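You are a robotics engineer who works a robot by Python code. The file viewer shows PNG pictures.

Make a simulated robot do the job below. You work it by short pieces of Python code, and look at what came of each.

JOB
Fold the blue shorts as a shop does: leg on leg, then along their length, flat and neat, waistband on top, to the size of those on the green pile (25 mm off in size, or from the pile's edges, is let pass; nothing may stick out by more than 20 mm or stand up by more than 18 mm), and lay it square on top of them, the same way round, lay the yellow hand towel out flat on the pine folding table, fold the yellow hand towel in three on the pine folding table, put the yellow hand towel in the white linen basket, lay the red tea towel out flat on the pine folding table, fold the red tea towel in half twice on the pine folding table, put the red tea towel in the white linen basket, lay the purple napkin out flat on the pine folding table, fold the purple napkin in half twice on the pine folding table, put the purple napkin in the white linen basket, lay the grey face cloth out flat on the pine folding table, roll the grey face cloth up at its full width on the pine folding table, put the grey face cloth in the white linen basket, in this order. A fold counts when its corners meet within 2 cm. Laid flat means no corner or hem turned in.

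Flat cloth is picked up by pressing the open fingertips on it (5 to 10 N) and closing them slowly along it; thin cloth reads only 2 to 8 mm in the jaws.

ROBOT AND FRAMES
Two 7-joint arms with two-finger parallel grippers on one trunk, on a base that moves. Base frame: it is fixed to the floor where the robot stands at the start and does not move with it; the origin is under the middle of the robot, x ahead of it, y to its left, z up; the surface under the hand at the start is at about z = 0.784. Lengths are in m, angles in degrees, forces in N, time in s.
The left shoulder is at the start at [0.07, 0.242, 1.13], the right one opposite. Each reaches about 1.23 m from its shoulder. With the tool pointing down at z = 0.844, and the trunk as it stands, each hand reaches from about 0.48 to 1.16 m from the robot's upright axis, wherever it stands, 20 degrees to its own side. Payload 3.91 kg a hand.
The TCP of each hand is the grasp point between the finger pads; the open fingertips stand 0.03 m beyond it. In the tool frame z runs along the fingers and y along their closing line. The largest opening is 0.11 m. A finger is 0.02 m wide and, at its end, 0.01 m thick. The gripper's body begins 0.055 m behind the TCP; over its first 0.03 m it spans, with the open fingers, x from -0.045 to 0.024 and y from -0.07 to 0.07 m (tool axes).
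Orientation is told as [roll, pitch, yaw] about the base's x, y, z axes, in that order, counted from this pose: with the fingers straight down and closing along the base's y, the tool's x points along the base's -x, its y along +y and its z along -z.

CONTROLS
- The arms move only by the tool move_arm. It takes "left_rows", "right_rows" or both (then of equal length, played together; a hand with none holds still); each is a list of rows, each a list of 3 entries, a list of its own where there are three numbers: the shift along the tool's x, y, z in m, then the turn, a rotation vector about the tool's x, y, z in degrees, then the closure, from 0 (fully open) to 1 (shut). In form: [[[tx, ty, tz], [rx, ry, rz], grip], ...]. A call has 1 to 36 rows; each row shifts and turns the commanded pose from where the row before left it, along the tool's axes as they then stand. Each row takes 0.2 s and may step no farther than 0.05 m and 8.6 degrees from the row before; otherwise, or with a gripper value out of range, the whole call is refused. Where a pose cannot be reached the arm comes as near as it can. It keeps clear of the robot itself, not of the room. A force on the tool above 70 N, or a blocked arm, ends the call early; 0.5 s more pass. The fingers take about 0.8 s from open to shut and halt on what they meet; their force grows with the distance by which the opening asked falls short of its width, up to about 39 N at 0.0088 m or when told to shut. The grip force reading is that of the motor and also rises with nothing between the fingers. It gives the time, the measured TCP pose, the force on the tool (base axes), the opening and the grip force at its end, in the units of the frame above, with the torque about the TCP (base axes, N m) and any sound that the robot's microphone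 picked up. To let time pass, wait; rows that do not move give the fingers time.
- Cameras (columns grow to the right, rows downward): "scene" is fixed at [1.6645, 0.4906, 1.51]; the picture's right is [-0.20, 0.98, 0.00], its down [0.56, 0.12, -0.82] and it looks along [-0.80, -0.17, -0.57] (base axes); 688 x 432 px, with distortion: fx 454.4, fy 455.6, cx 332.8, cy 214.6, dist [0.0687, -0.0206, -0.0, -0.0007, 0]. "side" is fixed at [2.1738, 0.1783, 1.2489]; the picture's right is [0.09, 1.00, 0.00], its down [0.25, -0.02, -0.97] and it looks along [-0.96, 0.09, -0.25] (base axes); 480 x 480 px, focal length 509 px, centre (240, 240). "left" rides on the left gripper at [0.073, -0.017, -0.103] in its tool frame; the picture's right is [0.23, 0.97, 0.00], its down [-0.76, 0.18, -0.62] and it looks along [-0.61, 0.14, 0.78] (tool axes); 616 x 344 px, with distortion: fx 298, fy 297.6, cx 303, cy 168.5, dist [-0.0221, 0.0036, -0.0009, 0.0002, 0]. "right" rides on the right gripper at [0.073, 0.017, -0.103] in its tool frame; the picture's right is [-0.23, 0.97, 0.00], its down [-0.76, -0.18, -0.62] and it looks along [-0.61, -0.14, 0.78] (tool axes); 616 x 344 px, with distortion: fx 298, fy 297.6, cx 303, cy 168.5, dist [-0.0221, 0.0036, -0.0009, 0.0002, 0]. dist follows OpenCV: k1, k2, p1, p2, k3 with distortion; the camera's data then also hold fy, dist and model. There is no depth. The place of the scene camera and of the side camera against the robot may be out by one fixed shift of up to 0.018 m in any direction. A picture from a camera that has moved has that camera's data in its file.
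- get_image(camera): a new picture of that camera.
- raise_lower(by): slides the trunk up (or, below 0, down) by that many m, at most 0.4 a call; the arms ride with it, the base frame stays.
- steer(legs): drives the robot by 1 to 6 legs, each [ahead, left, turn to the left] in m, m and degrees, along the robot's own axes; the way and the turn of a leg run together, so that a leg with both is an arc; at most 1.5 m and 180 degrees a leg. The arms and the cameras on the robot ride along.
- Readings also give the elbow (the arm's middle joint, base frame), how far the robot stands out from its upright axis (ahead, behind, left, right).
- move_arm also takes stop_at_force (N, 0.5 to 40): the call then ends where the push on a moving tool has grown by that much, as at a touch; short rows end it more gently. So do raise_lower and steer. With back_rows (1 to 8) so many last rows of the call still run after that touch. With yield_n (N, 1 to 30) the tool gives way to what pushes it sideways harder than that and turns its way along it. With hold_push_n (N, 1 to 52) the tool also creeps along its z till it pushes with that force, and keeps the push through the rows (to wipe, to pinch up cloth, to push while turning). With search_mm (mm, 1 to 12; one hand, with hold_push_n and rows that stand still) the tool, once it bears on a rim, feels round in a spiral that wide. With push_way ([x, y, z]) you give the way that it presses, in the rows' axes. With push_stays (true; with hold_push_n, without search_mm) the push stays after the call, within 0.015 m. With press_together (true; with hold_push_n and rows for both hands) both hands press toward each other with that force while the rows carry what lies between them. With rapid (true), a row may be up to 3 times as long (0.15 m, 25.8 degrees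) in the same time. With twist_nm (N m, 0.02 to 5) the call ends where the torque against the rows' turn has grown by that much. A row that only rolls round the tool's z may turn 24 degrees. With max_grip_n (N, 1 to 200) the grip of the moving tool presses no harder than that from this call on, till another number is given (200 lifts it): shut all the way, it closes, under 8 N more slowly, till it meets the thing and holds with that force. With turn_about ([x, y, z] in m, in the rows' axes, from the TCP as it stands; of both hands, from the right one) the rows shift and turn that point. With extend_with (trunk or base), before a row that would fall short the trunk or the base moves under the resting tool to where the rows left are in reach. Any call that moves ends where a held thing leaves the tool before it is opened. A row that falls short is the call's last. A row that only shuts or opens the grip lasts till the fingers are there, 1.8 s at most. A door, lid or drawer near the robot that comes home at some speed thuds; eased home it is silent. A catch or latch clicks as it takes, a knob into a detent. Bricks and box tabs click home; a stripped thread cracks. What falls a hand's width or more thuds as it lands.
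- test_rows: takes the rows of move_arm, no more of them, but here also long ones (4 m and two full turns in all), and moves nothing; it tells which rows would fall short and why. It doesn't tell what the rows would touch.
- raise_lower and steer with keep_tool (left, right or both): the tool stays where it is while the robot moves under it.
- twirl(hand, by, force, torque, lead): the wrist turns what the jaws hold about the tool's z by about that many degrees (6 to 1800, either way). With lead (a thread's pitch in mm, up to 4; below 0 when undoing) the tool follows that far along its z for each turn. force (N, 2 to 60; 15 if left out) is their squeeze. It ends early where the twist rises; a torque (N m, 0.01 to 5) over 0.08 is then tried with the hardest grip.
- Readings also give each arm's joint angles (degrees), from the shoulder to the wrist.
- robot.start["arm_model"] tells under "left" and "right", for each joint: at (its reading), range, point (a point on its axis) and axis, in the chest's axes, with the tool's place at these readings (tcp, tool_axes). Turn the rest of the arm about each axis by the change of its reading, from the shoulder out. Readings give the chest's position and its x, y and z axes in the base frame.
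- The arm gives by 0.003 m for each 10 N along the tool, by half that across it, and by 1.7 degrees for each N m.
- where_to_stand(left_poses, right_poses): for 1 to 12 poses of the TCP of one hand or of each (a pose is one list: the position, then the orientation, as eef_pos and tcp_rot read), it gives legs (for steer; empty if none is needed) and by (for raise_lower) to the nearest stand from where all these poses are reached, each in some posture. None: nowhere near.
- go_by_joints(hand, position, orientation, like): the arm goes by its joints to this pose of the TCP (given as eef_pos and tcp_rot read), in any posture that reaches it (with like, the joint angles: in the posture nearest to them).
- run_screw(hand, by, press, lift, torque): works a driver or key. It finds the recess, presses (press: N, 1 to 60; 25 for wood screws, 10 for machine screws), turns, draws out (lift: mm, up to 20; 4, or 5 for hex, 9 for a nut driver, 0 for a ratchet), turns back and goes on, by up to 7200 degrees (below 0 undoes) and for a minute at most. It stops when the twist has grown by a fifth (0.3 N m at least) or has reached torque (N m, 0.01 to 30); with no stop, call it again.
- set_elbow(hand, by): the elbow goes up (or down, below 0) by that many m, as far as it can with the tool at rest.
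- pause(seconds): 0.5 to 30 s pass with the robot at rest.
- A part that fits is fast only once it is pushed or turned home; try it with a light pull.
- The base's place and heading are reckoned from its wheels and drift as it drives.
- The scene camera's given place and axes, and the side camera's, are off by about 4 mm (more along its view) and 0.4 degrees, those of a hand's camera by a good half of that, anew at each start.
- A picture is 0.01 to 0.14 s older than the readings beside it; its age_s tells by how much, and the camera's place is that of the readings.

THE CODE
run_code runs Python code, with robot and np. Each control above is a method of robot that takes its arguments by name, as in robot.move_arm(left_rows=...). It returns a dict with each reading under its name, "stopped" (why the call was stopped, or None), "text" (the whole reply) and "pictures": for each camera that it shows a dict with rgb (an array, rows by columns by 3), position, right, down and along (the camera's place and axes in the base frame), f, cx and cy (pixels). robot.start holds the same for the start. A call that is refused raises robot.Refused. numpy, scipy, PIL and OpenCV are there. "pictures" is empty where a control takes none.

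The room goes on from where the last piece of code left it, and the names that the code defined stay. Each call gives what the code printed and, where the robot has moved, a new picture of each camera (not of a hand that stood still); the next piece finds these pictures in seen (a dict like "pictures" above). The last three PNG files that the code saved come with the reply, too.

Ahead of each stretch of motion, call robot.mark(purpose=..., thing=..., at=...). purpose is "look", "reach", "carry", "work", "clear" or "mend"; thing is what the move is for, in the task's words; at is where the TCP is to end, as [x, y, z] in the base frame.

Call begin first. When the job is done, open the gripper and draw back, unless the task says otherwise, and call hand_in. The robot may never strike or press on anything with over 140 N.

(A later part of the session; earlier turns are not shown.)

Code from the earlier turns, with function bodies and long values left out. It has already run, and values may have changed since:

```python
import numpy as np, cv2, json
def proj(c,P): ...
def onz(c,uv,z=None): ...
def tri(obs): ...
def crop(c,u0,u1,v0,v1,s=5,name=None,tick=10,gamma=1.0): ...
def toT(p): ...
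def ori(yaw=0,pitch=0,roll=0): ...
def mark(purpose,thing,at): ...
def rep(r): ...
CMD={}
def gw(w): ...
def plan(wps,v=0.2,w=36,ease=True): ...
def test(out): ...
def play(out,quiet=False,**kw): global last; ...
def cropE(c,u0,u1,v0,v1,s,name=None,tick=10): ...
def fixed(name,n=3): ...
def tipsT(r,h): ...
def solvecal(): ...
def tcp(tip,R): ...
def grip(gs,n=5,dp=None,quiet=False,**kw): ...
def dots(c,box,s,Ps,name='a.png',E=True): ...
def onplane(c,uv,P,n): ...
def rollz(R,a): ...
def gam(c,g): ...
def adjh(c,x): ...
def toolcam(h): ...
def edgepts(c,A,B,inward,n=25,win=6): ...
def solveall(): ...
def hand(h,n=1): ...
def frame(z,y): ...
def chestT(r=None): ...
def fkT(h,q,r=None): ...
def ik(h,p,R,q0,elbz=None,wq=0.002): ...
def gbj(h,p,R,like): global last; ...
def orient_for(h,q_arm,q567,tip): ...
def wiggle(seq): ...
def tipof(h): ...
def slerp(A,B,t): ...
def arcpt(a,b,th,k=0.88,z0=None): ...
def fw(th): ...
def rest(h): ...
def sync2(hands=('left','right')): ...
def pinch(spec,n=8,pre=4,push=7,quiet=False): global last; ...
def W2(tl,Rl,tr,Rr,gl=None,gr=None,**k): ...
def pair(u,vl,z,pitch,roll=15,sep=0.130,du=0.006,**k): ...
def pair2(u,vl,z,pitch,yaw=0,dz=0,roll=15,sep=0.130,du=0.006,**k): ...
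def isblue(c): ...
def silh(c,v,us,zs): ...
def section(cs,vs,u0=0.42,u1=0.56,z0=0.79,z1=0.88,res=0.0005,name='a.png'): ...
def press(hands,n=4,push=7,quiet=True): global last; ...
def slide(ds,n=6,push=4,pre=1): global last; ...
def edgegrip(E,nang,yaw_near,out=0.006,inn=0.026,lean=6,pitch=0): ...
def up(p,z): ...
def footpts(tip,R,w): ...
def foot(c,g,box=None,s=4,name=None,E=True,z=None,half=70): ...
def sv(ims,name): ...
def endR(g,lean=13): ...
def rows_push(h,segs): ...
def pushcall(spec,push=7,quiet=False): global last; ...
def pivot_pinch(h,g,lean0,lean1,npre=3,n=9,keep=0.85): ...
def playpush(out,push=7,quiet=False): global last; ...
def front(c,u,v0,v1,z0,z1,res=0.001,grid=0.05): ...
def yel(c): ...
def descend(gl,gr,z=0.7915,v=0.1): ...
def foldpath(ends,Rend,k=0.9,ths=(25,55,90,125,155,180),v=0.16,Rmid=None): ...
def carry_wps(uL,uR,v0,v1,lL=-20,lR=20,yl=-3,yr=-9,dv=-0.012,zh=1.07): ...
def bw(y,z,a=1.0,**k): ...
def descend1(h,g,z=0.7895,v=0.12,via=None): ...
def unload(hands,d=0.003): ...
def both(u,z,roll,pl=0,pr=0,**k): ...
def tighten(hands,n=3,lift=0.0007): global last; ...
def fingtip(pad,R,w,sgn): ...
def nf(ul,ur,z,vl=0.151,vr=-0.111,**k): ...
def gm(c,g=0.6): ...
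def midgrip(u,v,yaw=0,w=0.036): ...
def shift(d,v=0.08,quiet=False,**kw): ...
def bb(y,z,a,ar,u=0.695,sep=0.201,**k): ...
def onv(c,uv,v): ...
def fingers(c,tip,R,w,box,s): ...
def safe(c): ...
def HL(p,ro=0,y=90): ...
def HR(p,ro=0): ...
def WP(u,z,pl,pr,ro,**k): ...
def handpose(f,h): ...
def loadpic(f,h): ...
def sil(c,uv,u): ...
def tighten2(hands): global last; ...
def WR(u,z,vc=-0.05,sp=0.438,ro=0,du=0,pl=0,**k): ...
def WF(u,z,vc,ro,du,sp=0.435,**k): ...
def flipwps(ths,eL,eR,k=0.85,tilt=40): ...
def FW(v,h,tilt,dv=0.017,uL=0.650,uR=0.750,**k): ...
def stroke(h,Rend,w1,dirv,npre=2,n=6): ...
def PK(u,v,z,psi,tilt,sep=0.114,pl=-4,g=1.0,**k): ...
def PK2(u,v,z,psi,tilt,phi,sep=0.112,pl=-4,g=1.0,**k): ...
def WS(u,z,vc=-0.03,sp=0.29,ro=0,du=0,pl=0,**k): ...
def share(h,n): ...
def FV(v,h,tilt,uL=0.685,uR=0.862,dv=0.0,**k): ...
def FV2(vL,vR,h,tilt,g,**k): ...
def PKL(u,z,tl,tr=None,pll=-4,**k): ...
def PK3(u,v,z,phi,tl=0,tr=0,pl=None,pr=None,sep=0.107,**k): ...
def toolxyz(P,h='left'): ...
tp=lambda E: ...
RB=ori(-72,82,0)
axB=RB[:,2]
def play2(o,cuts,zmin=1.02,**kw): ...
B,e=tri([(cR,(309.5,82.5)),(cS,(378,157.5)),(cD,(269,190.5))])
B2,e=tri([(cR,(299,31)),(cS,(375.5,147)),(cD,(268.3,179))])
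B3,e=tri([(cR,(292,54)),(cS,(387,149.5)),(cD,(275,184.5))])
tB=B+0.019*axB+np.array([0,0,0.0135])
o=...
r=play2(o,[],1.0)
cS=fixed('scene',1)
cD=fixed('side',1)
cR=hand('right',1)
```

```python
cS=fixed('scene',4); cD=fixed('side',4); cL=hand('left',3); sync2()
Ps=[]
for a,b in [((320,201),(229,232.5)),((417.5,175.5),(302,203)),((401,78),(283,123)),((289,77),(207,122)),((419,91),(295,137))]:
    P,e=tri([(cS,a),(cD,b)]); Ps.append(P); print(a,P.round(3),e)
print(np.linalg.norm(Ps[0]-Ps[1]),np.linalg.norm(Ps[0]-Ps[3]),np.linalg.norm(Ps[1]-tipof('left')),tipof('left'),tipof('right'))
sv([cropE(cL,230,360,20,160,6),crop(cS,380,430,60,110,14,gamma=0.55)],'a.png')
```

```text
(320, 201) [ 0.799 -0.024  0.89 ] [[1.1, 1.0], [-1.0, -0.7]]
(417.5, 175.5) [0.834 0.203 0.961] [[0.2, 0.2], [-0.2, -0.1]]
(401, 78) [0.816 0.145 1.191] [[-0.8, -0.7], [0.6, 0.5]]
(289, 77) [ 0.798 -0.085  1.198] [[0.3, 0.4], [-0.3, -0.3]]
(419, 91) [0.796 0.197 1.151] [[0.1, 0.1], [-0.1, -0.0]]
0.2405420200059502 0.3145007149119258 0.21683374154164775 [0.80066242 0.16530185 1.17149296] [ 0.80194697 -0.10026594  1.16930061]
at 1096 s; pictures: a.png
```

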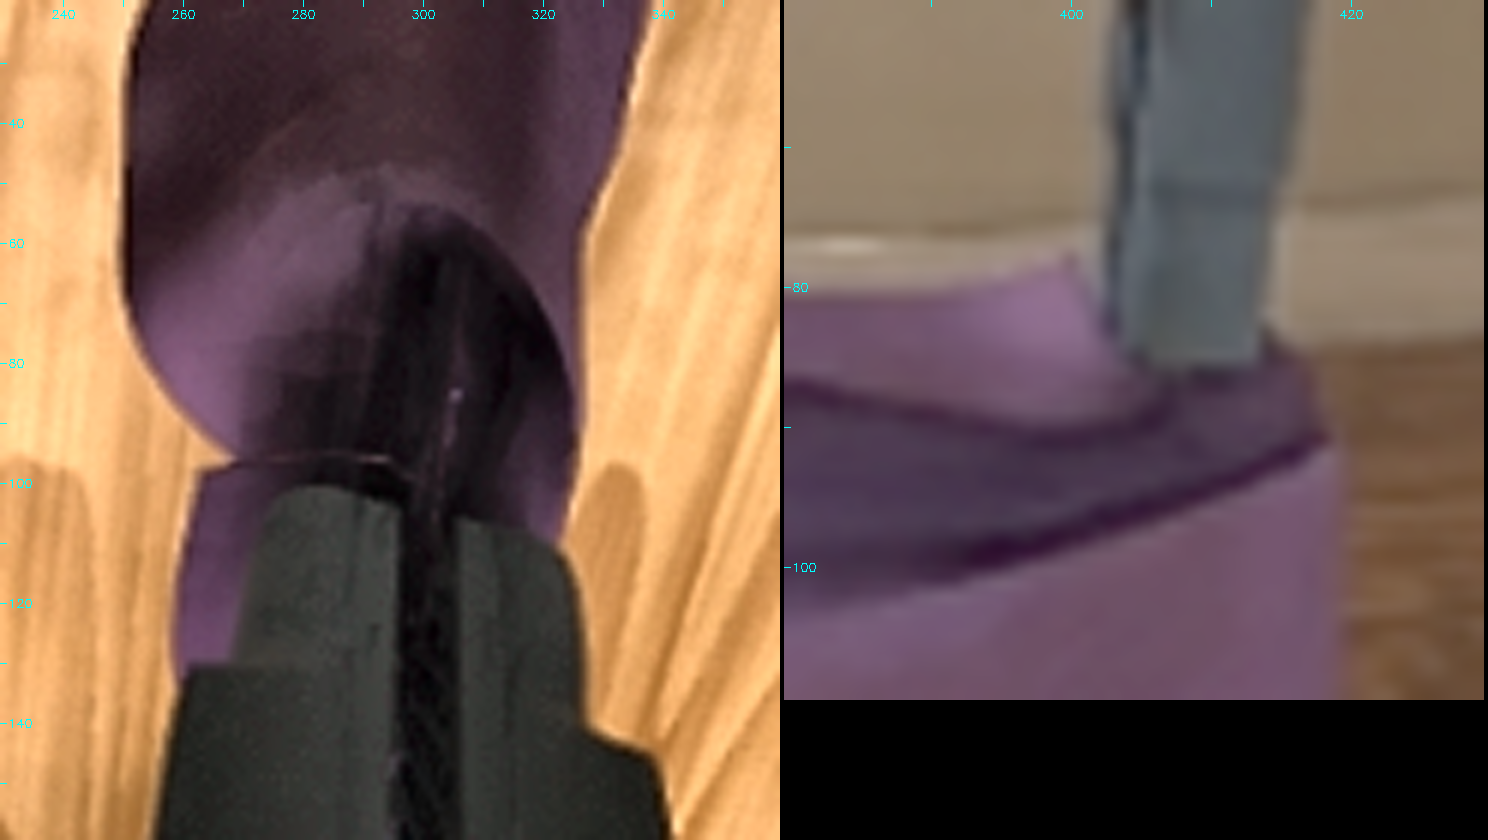

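```python
mark('work','purple napkin',[0.90,-0.08,1.13])
o=plan([W2([0.89,0.178,1.045],ori(-90,0,0),[0.89,-0.08,1.11],ori(-90,8,0),1.0,1.0)],v=0.12)
print(test(o)); r=play2(o,[],1.0)
r=robot.pause(seconds=1.0); last=r; rep(r)
cS=fixed('scene',2); cD=fixed('side',2); cR=hand('right',1); cL=hand('left',1)
sv([crop(cS,260,460,90,270,4,gamma=0.6),crop(cD,190,340,120,280,5,gamma=0.6)],'a.png'); cropE(cL,200,400,0,170,5,'b.png')
```

```text
every row is in reach
t 1098.3 stopped: None
L [0.8884 0.1767 1.0747] ypr [-90.3  -0.3   0. ] F [-0.9 -2.3  1.2] w 0.0029 g 12.0 q [102, 36, -115, 81, 103, -74, -50] elb [0.5  0.46 1.39]
R [ 0.8904 -0.0826  1.1394] ypr [-89.8   8.   -0. ] F [-0.2  2.7 -1.7] w 0.002 g 12.0 q [88, 22, -84, 76, -88, 88, -36] elb [ 0.57 -0.49  1.29]
chest [-0.019 -0.076  1.308]
  > left joints allow a turn about the tool's z of: [120.0, -230.0]
  > right joints allow a turn about the tool's z of: [210.0, -130.0]
  > stops so far: 2
t 1099.5 stopped: None
L [0.8885 0.1767 1.0745] ypr [-90.3  -0.3   0. ] F [-0.2 -2.6  0.1] w 0.0029 g 12.4 q [102, 36, -115, 81, 103, -74, -50] elb [0.5  0.46 1.39]
R [ 0.8906 -0.0826  1.1392] ypr [-89.8   8.   -0. ] F [-0.7  2.8 -1.3] w 0.002 g 12.4 q [88, 22, -84, 76, -88, 88, -36] elb [ 0.57 -0.49  1.29]
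chest [-0.019 -0.076  1.308]
  > stops so far: 2
at 1100 s; pictures: scene, right, left, side, a.png, b.png
```

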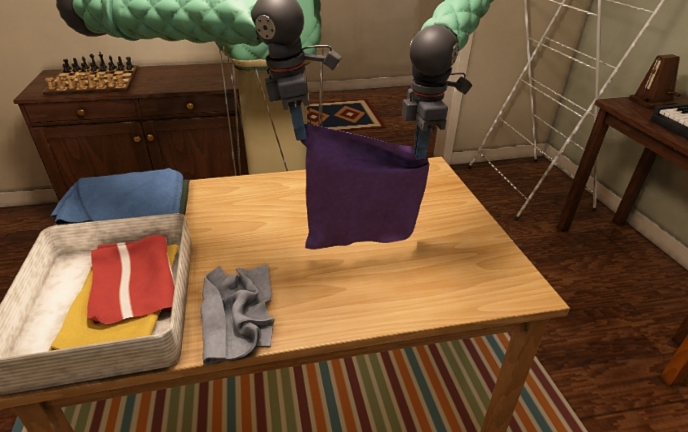

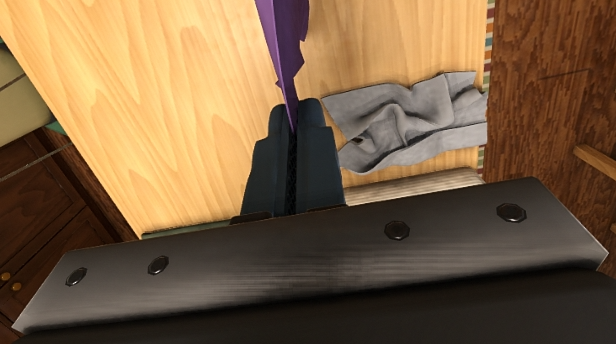

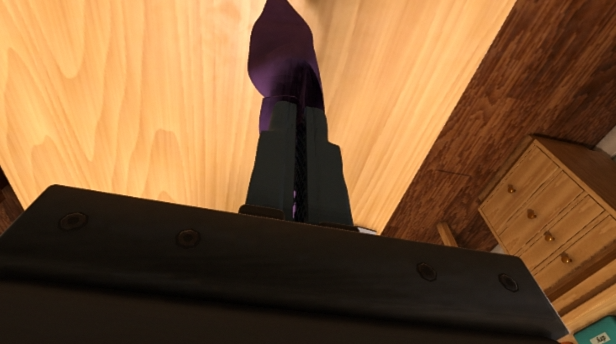

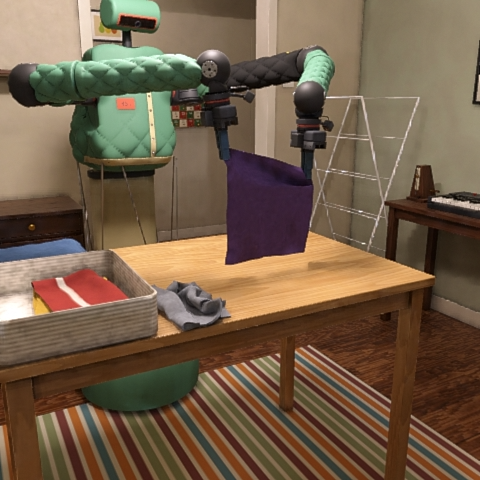

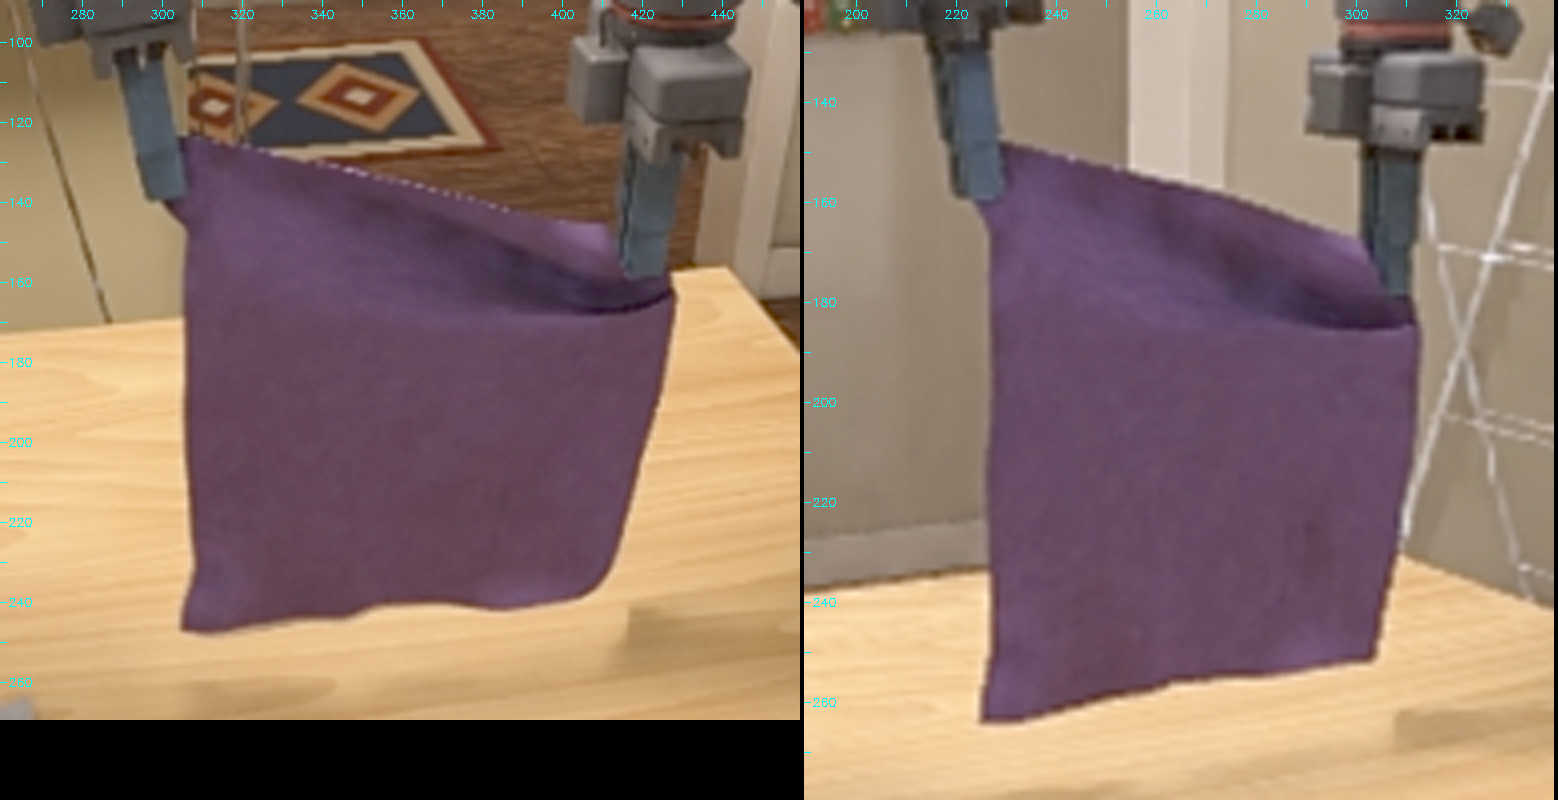

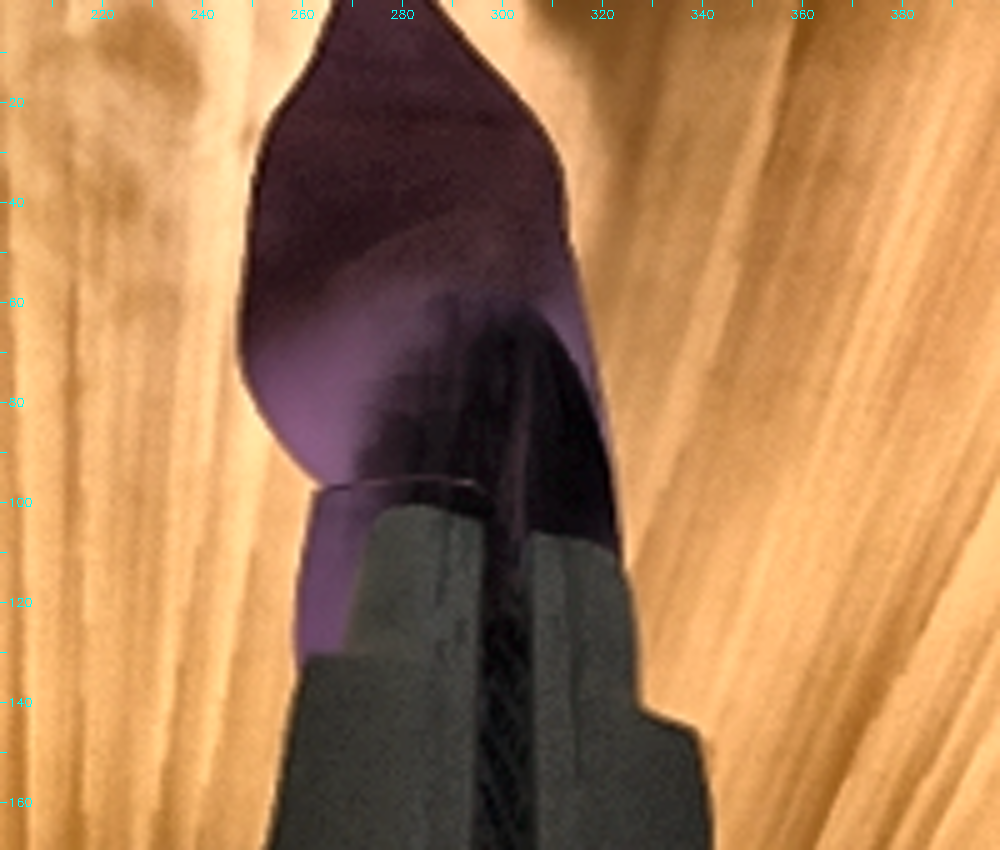

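```python
def WL(uL,zL,uR,zR,tl,tr,**k): return W2([uL,0.175,zL],ori(-90,0,tl),[uR,-0.079,zR],ori(-90,8,tr),1.0,1.0,**k)
mark('work','purple napkin',[0.61,-0.08,0.82])
o=plan([WL(0.935,1.04,0.935,1.105,0,0,v=0.08),WL(0.925,1.015,0.925,1.08,2,2,v=0.06),WL(0.885,0.99,0.885,1.055,8,8),WL(0.80,0.93,0.80,0.995,18,18),WL(0.72,0.86,0.72,0.925,26,26),WL(0.675,0.815,0.665,0.87,30,32),WL(0.665,0.799,0.625,0.825,30,38,v=0.08),WL(0.665,0.797,0.603,0.797,30,42,v=0.06)],v=0.13)
print(test(o)); r=play2(o,[0.75],1.03)
cS=fixed('scene',2); cD=fixed('side',2); cR=hand('right',1); cL=hand('left',1)
crop(cS,250,450,130,280,7,'a.png',gamma=0.6); sv([cropE(cL,200,420,0,170,4),cropE(cR,200,420,0,170,4)],'b.png')
```

```text
every row is in reach
elbow [ 0.49 -0.6   1.14]
t 1106.9 stopped: None
L [0.6495 0.1745 0.8241] ypr [-90.6   0.3  30. ] F [-1.1 -0.3  3.6] w 0.0041 g 11.8 q [84, 52, -122, 118, 32, -56, 2] elb [0.41 0.57 1.25]
R [ 0.5814 -0.081   0.8182] ypr [-89.9   8.   42.1] F [-0.   2.4 -0.2] w 0.002 g 12.1 q [85, 23, -131, 121, -164, 72, 41] elb [ 0.56 -0.5   1.24]
chest [-0.023 -0.076  1.307]
  > left joints allow a turn about the tool's z of: [190.0, -270.0]
  > right joints allow a turn about the tool's z of: [130.0, -230.0]
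  > stops so far: 2
at 1107 s; pictures: scene, right, left, side, a.png, b.png
```

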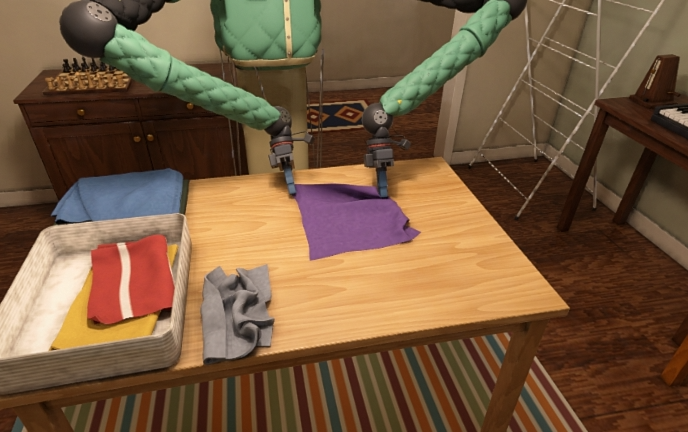

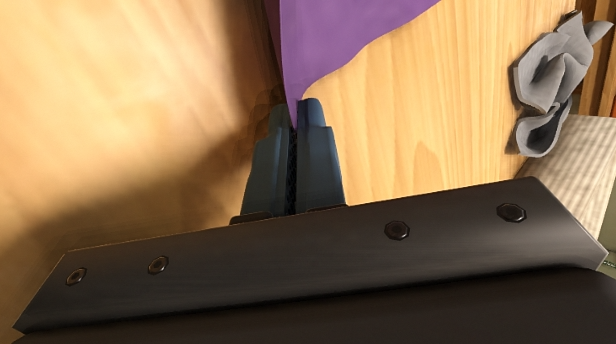

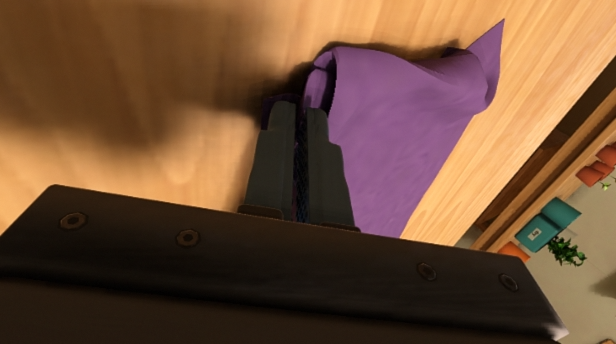

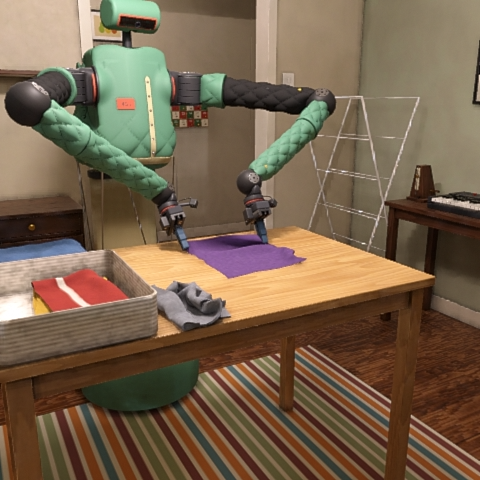

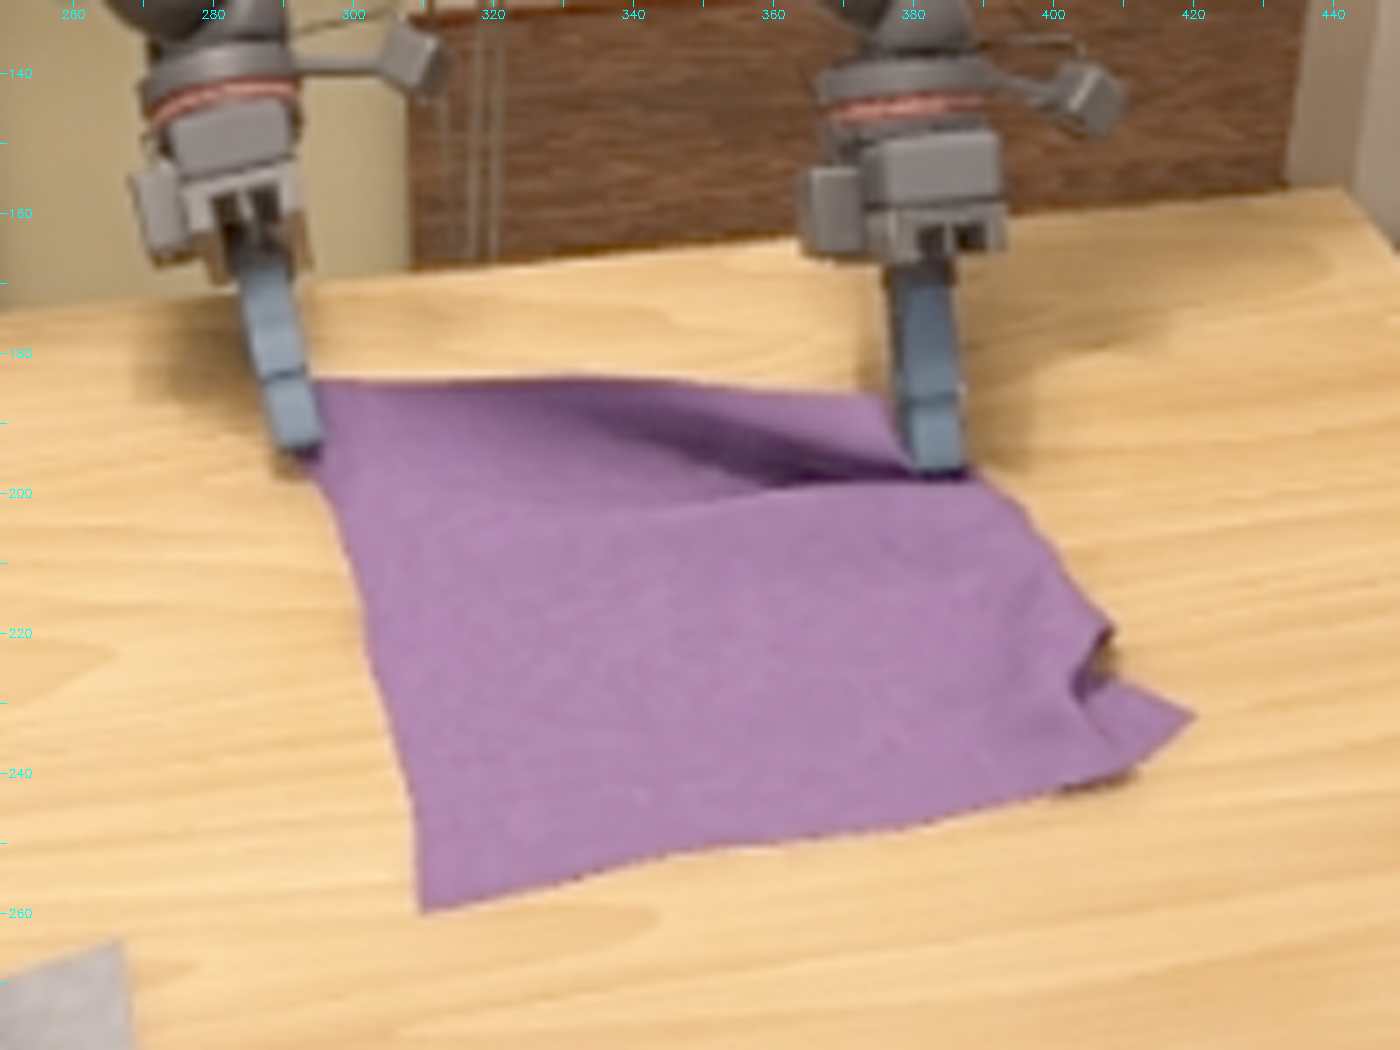

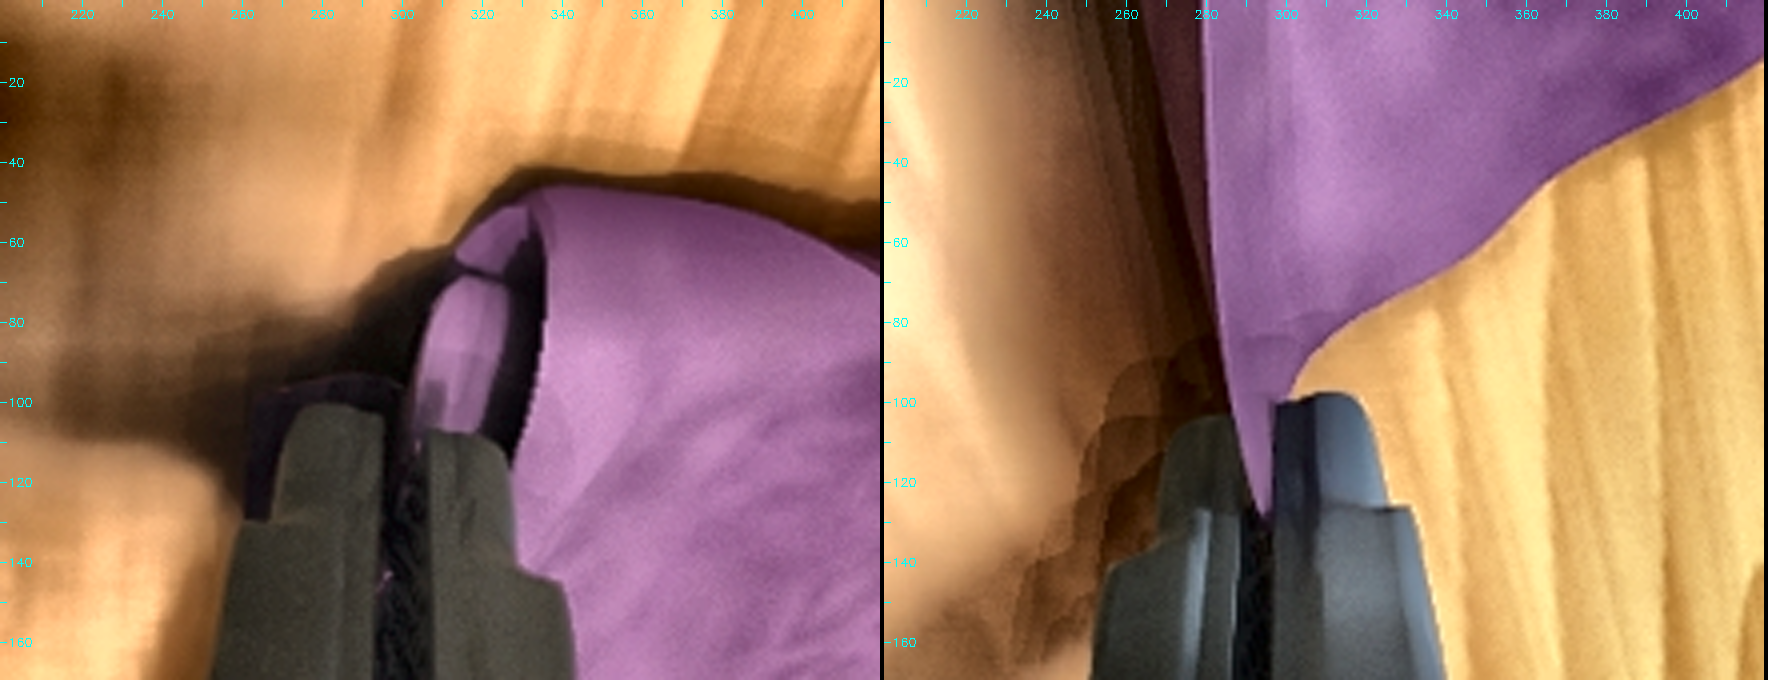

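```python
sync2(['left']); t0=tipof('left'); R_=CMD['left'][1]
mark('mend','purple napkin corner',[0.62,0.19,0.89])
o=plan([{'left':(tcp(t0+[0,0,0.006],R_),R_,gw(0.02)),'n':3},{'left':(tcp(t0+[0.004,0.008,0.035],ori(-90,0,22)),ori(-90,0,22),gw(0.03)),'v':0.06},{'left':(tcp(t0+[-0.02,0.02,0.085],ori(-90,0,12)),ori(-90,0,12),gw(0.035))}],v=0.12)
print(test(o)); r=play(o)
cS=fixed('scene',3); cD=fixed('side',3); cL=hand('left',2)
sv([crop(cS,330,440,160,260,8,gamma=0.6),crop(cD,230,320,215,285,8,gamma=0.6)],'a.png'); cropE(cL,200,500,0,200,5,'b.png')
```

```text
every row is in reach
t 1110.4 stopped: None
L [0.6383 0.1961 0.9114] ypr [-89.8  -0.2  11.8] F [-0.  -0.1 -0.3] w 0.0345 g 0.0 q [95, 54, -122, 119, 66, -60, -18] elb [0.39 0.59 1.32]
R [ 0.5828 -0.0816  0.8208] ypr [-89.9   8.   42.1] F [-0.1 -0.2  1.2] w 0.002 g 11.9 q [85, 23, -130, 121, -164, 72, 41] elb [ 0.56 -0.5   1.24]
chest [-0.021 -0.076  1.309]
  > left joints allow a turn about the tool's z of: [160.0, -200.0]
  > stops so far: 2
at 1110 s; pictures: scene, left, side, a.png, b.png
```

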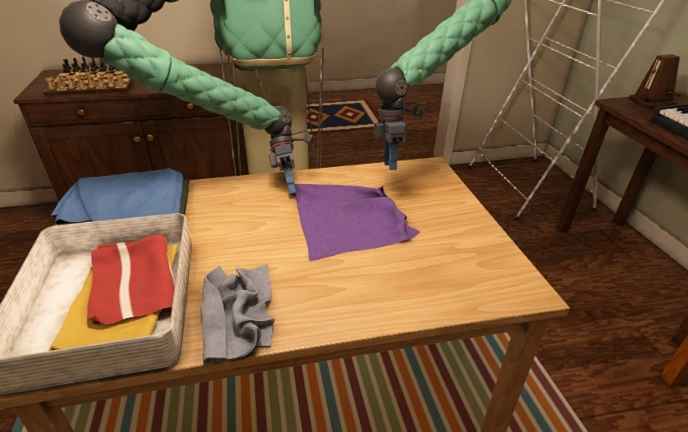

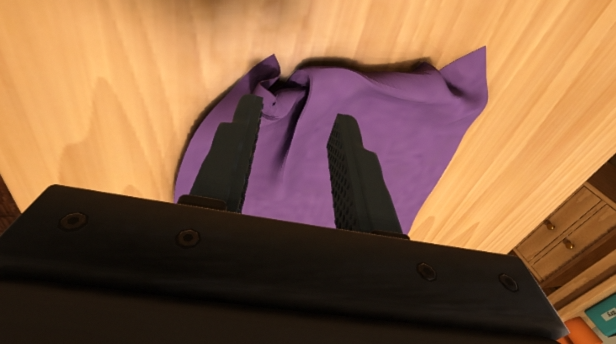

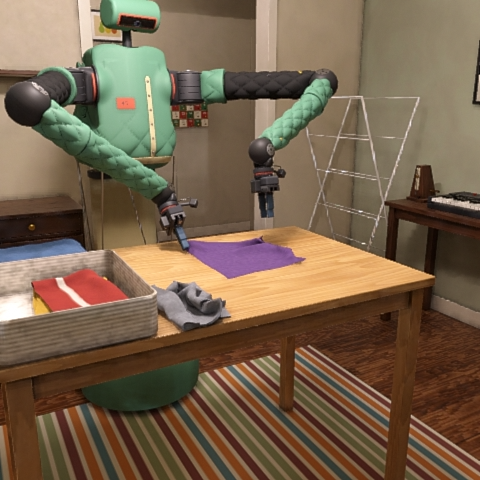

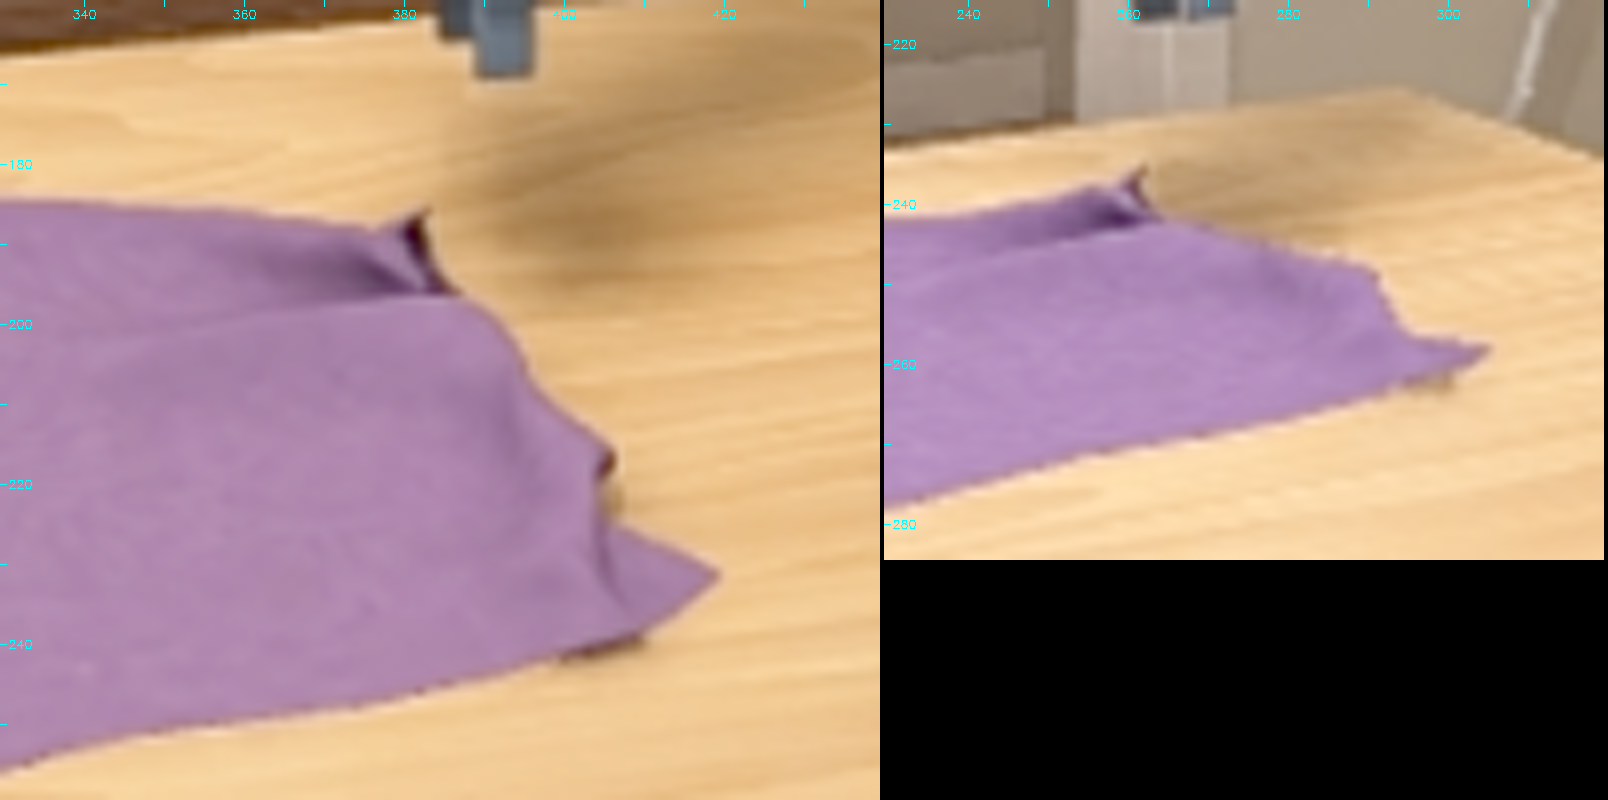

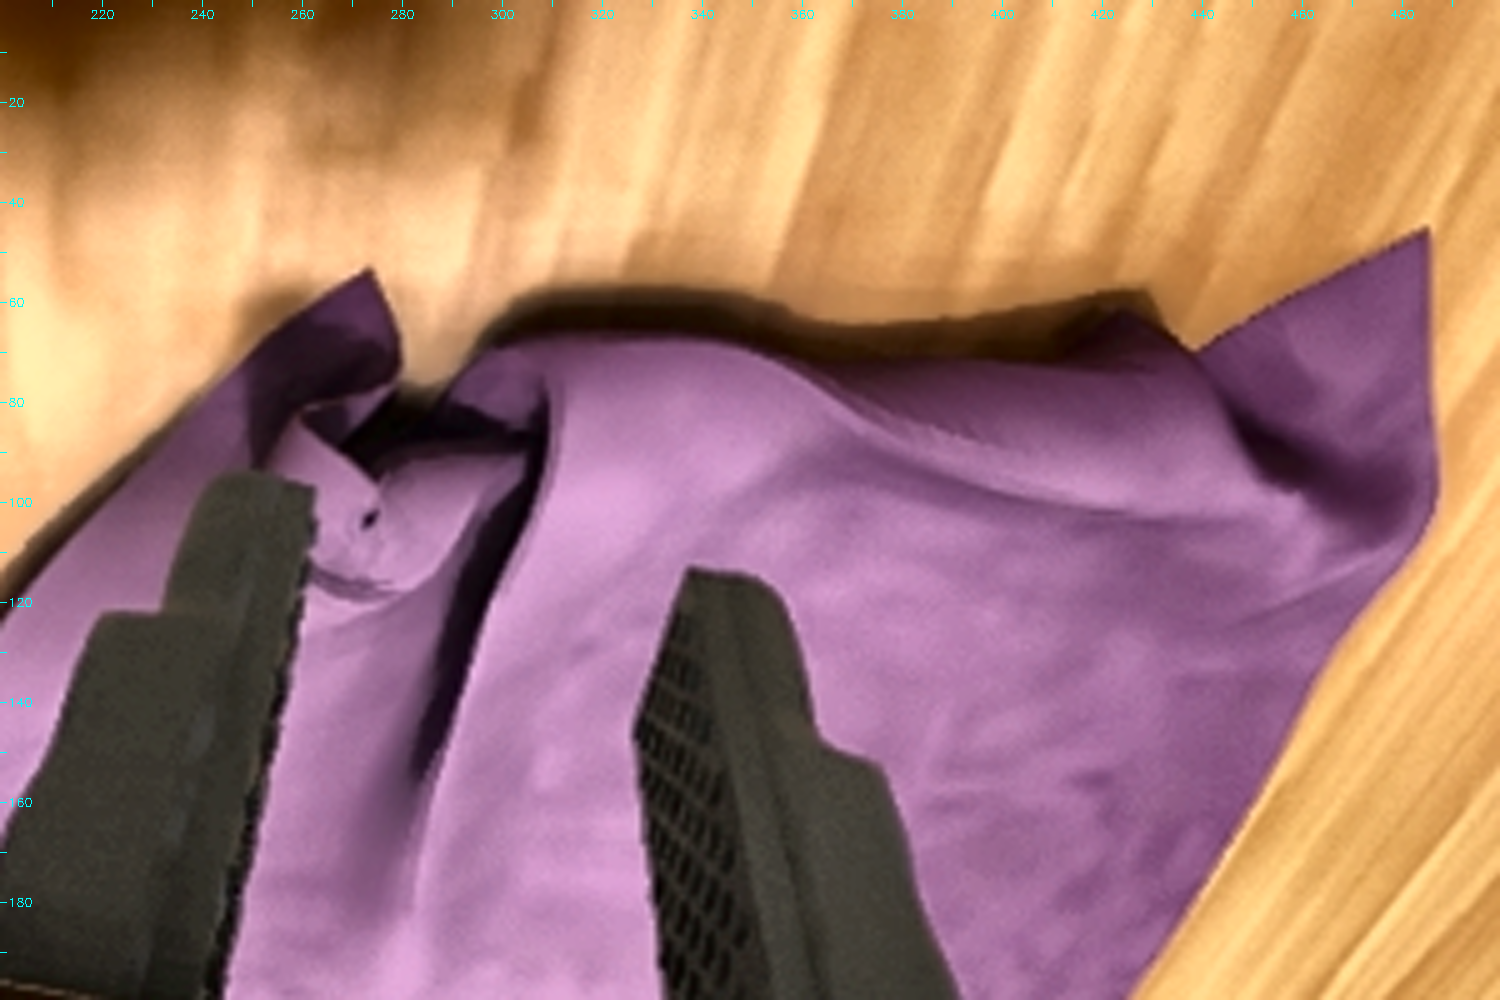

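```python
cL=hand('left',5); cS=fixed('scene',6); cD=fixed('side',6)
A,e=tri([(cL,(273.5,53)),(cS,(382.7,185.7)),(cD,(262,235.3))]); print(A.round(4),e)
C,e=tri([(cL,(485.5,45)),(cS,(419.5,231.3)),(cD,(305.5,258))]); print(C.round(4),e)
for px in [(249,73),(279,73),(260,82),(226,95)]:
    print(px,[(onz(cL,[px],z).round(3).tolist(),proj(cS,onz(cL,[px],z)).round(0).tolist()) for z in (0.79,0.80,0.81)])
crop(cL,230,330,40,135,11,'a.png',gamma=0.55)
sv([crop(cS,365,400,178,208,22,gamma=0.6),crop(cD,248,275,228,250,26,gamma=0.6)],'b.png')
```

```text
[0.6332 0.1907 0.8136] [[-11.8, 18.5], [2.6, 0.2], [1.9, 1.0]]
[0.8232 0.232  0.7835] [[-1.1, 0.4], [-0.1, 0.2], [0.2, -0.2]]
(249, 73) [([0.628, 0.179, 0.79], [380.0, 192.0]), ([0.627, 0.183, 0.8], [382.0, 189.0]), ([0.625, 0.187, 0.81], [383.0, 186.0])]
(279, 73) [([0.65, 0.182, 0.79], [383.0, 196.0]), ([0.648, 0.186, 0.8], [385.0, 193.0]), ([0.646, 0.19, 0.81], [386.0, 189.0])]
(260, 82) [([0.637, 0.173, 0.79], [379.0, 194.0]), ([0.635, 0.177, 0.8], [381.0, 191.0]), ([0.634, 0.182, 0.81], [382.0, 187.0])]
(226, 95) [([0.612, 0.158, 0.79], [372.0, 190.0]), ([0.612, 0.163, 0.8], [374.0, 187.0]), ([0.612, 0.168, 0.81], [376.0, 184.0])]
at 1110 s; pictures: a.png, b.png
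```

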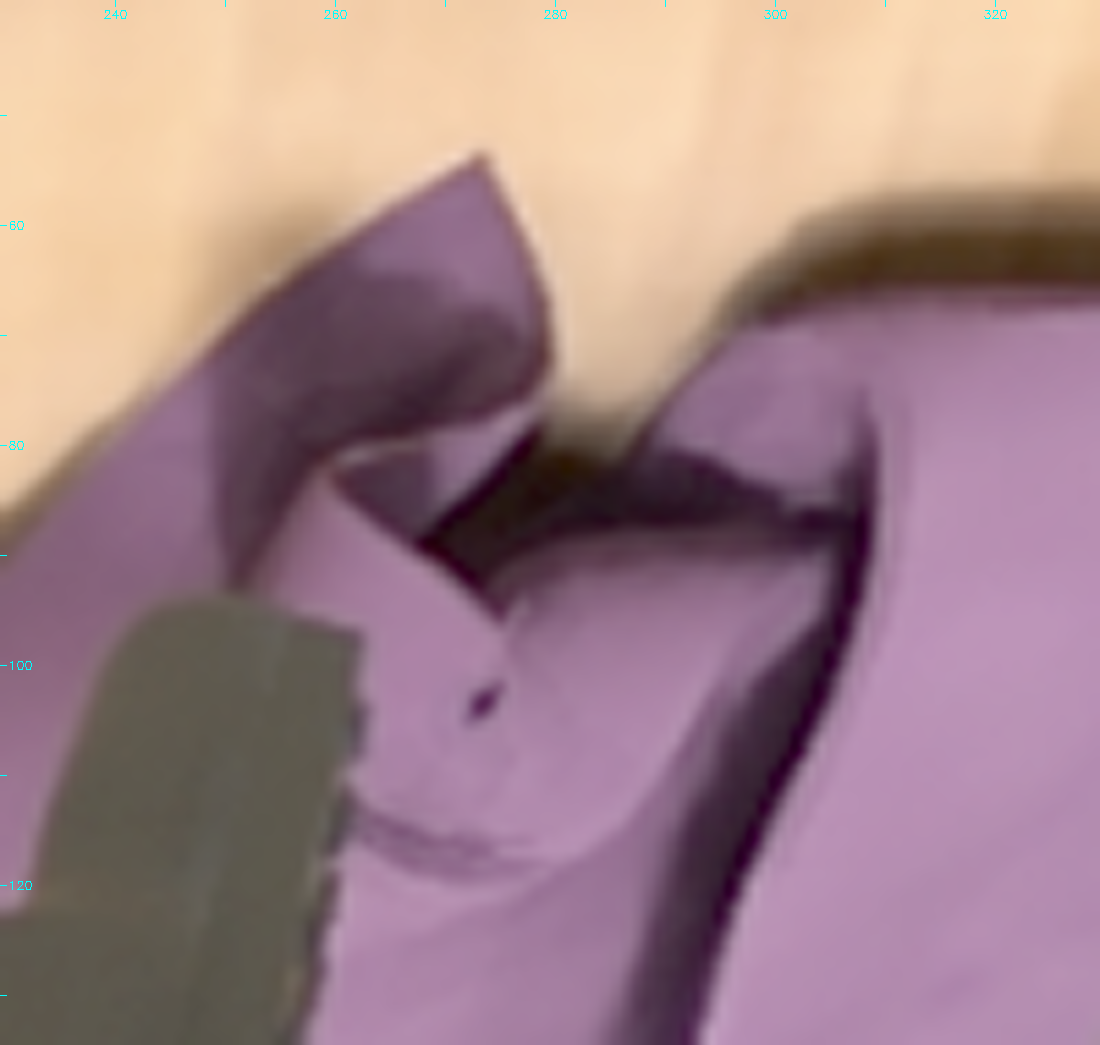

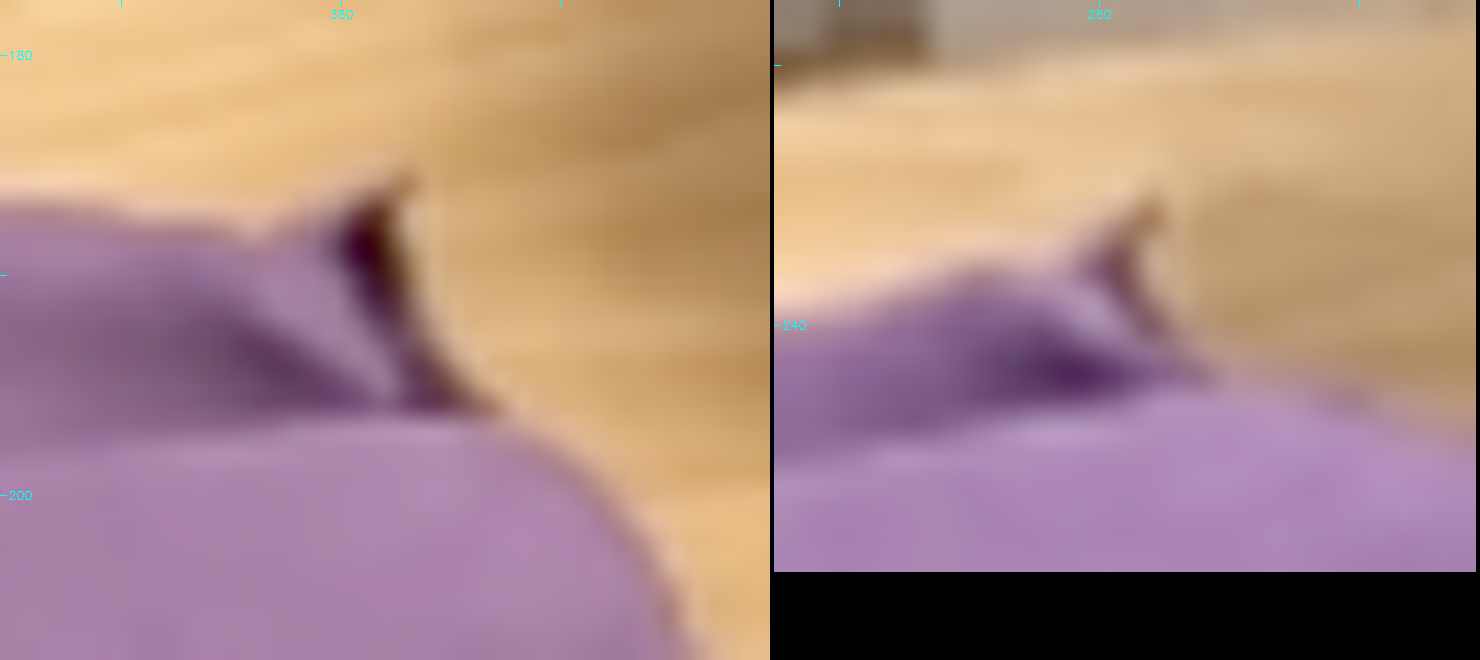

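```python
sync2()
mark('mend','purple napkin',[0.78,0.02,1.30])
o=plan([W2([0.65,0.26,0.93],ori(-90,-15,8),[0.62,-0.07,0.88],ori(-90,6,32),gw(0.045),1.0),
        W2([0.72,0.29,0.97],ori(-90,-45,3),[0.70,-0.02,1.05],ori(-90,3,15),None,1.0),
        W2([0.77,0.24,0.99],ori(-90,-70,0),[0.76,0.02,1.21],ori(-90,0,4),None,1.0),
        W2([0.78,0.21,0.99],ori(-90,-78,0),[0.77,0.03,1.27],ori(-90,0,0),None,1.0,v=0.1)],v=0.17)
print(test(o)); r=play2(o,[],1.0)
r=robot.pause(seconds=1.5); last=r
cS=fixed('scene',1); cD=fixed('side',1); cL=hand('left',1)
sv([crop(cS,290,430,20,230,5,gamma=0.55),crop(cD,200,320,80,250,6,gamma=0.55)],'a.png'); cropE(cL,150,470,0,200,4,'b.png')
```

```text
every row is in reach
t 1114.5 stopped: None
L [0.7808 0.2415 0.9957] ypr [-90.5 -77.9   0.5] F [-0.4 -0.6 -0.7] w 0.0448 g 0.0 q [61, 58, -77, 84, 159, -62, -99] elb [0.33 0.6  1.16]
R [0.7707 0.0287 1.2994] ypr [-90.1   0.3   0. ] F [ 0.3 -0.6  0.3] w 0.002 g 11.7 q [114, 14, -104, 84, -66, 85, -24] elb [ 0.55 -0.42  1.51]
chest [-0.02  -0.074  1.306]
  > left joints allow a turn about the tool's z of: [90.0, -270.0]
  > right joints allow a turn about the tool's z of: [220.0, -150.0]
  > stops so far: 2
at 1118 s; pictures: scene, right, left, side, a.png, b.png
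```

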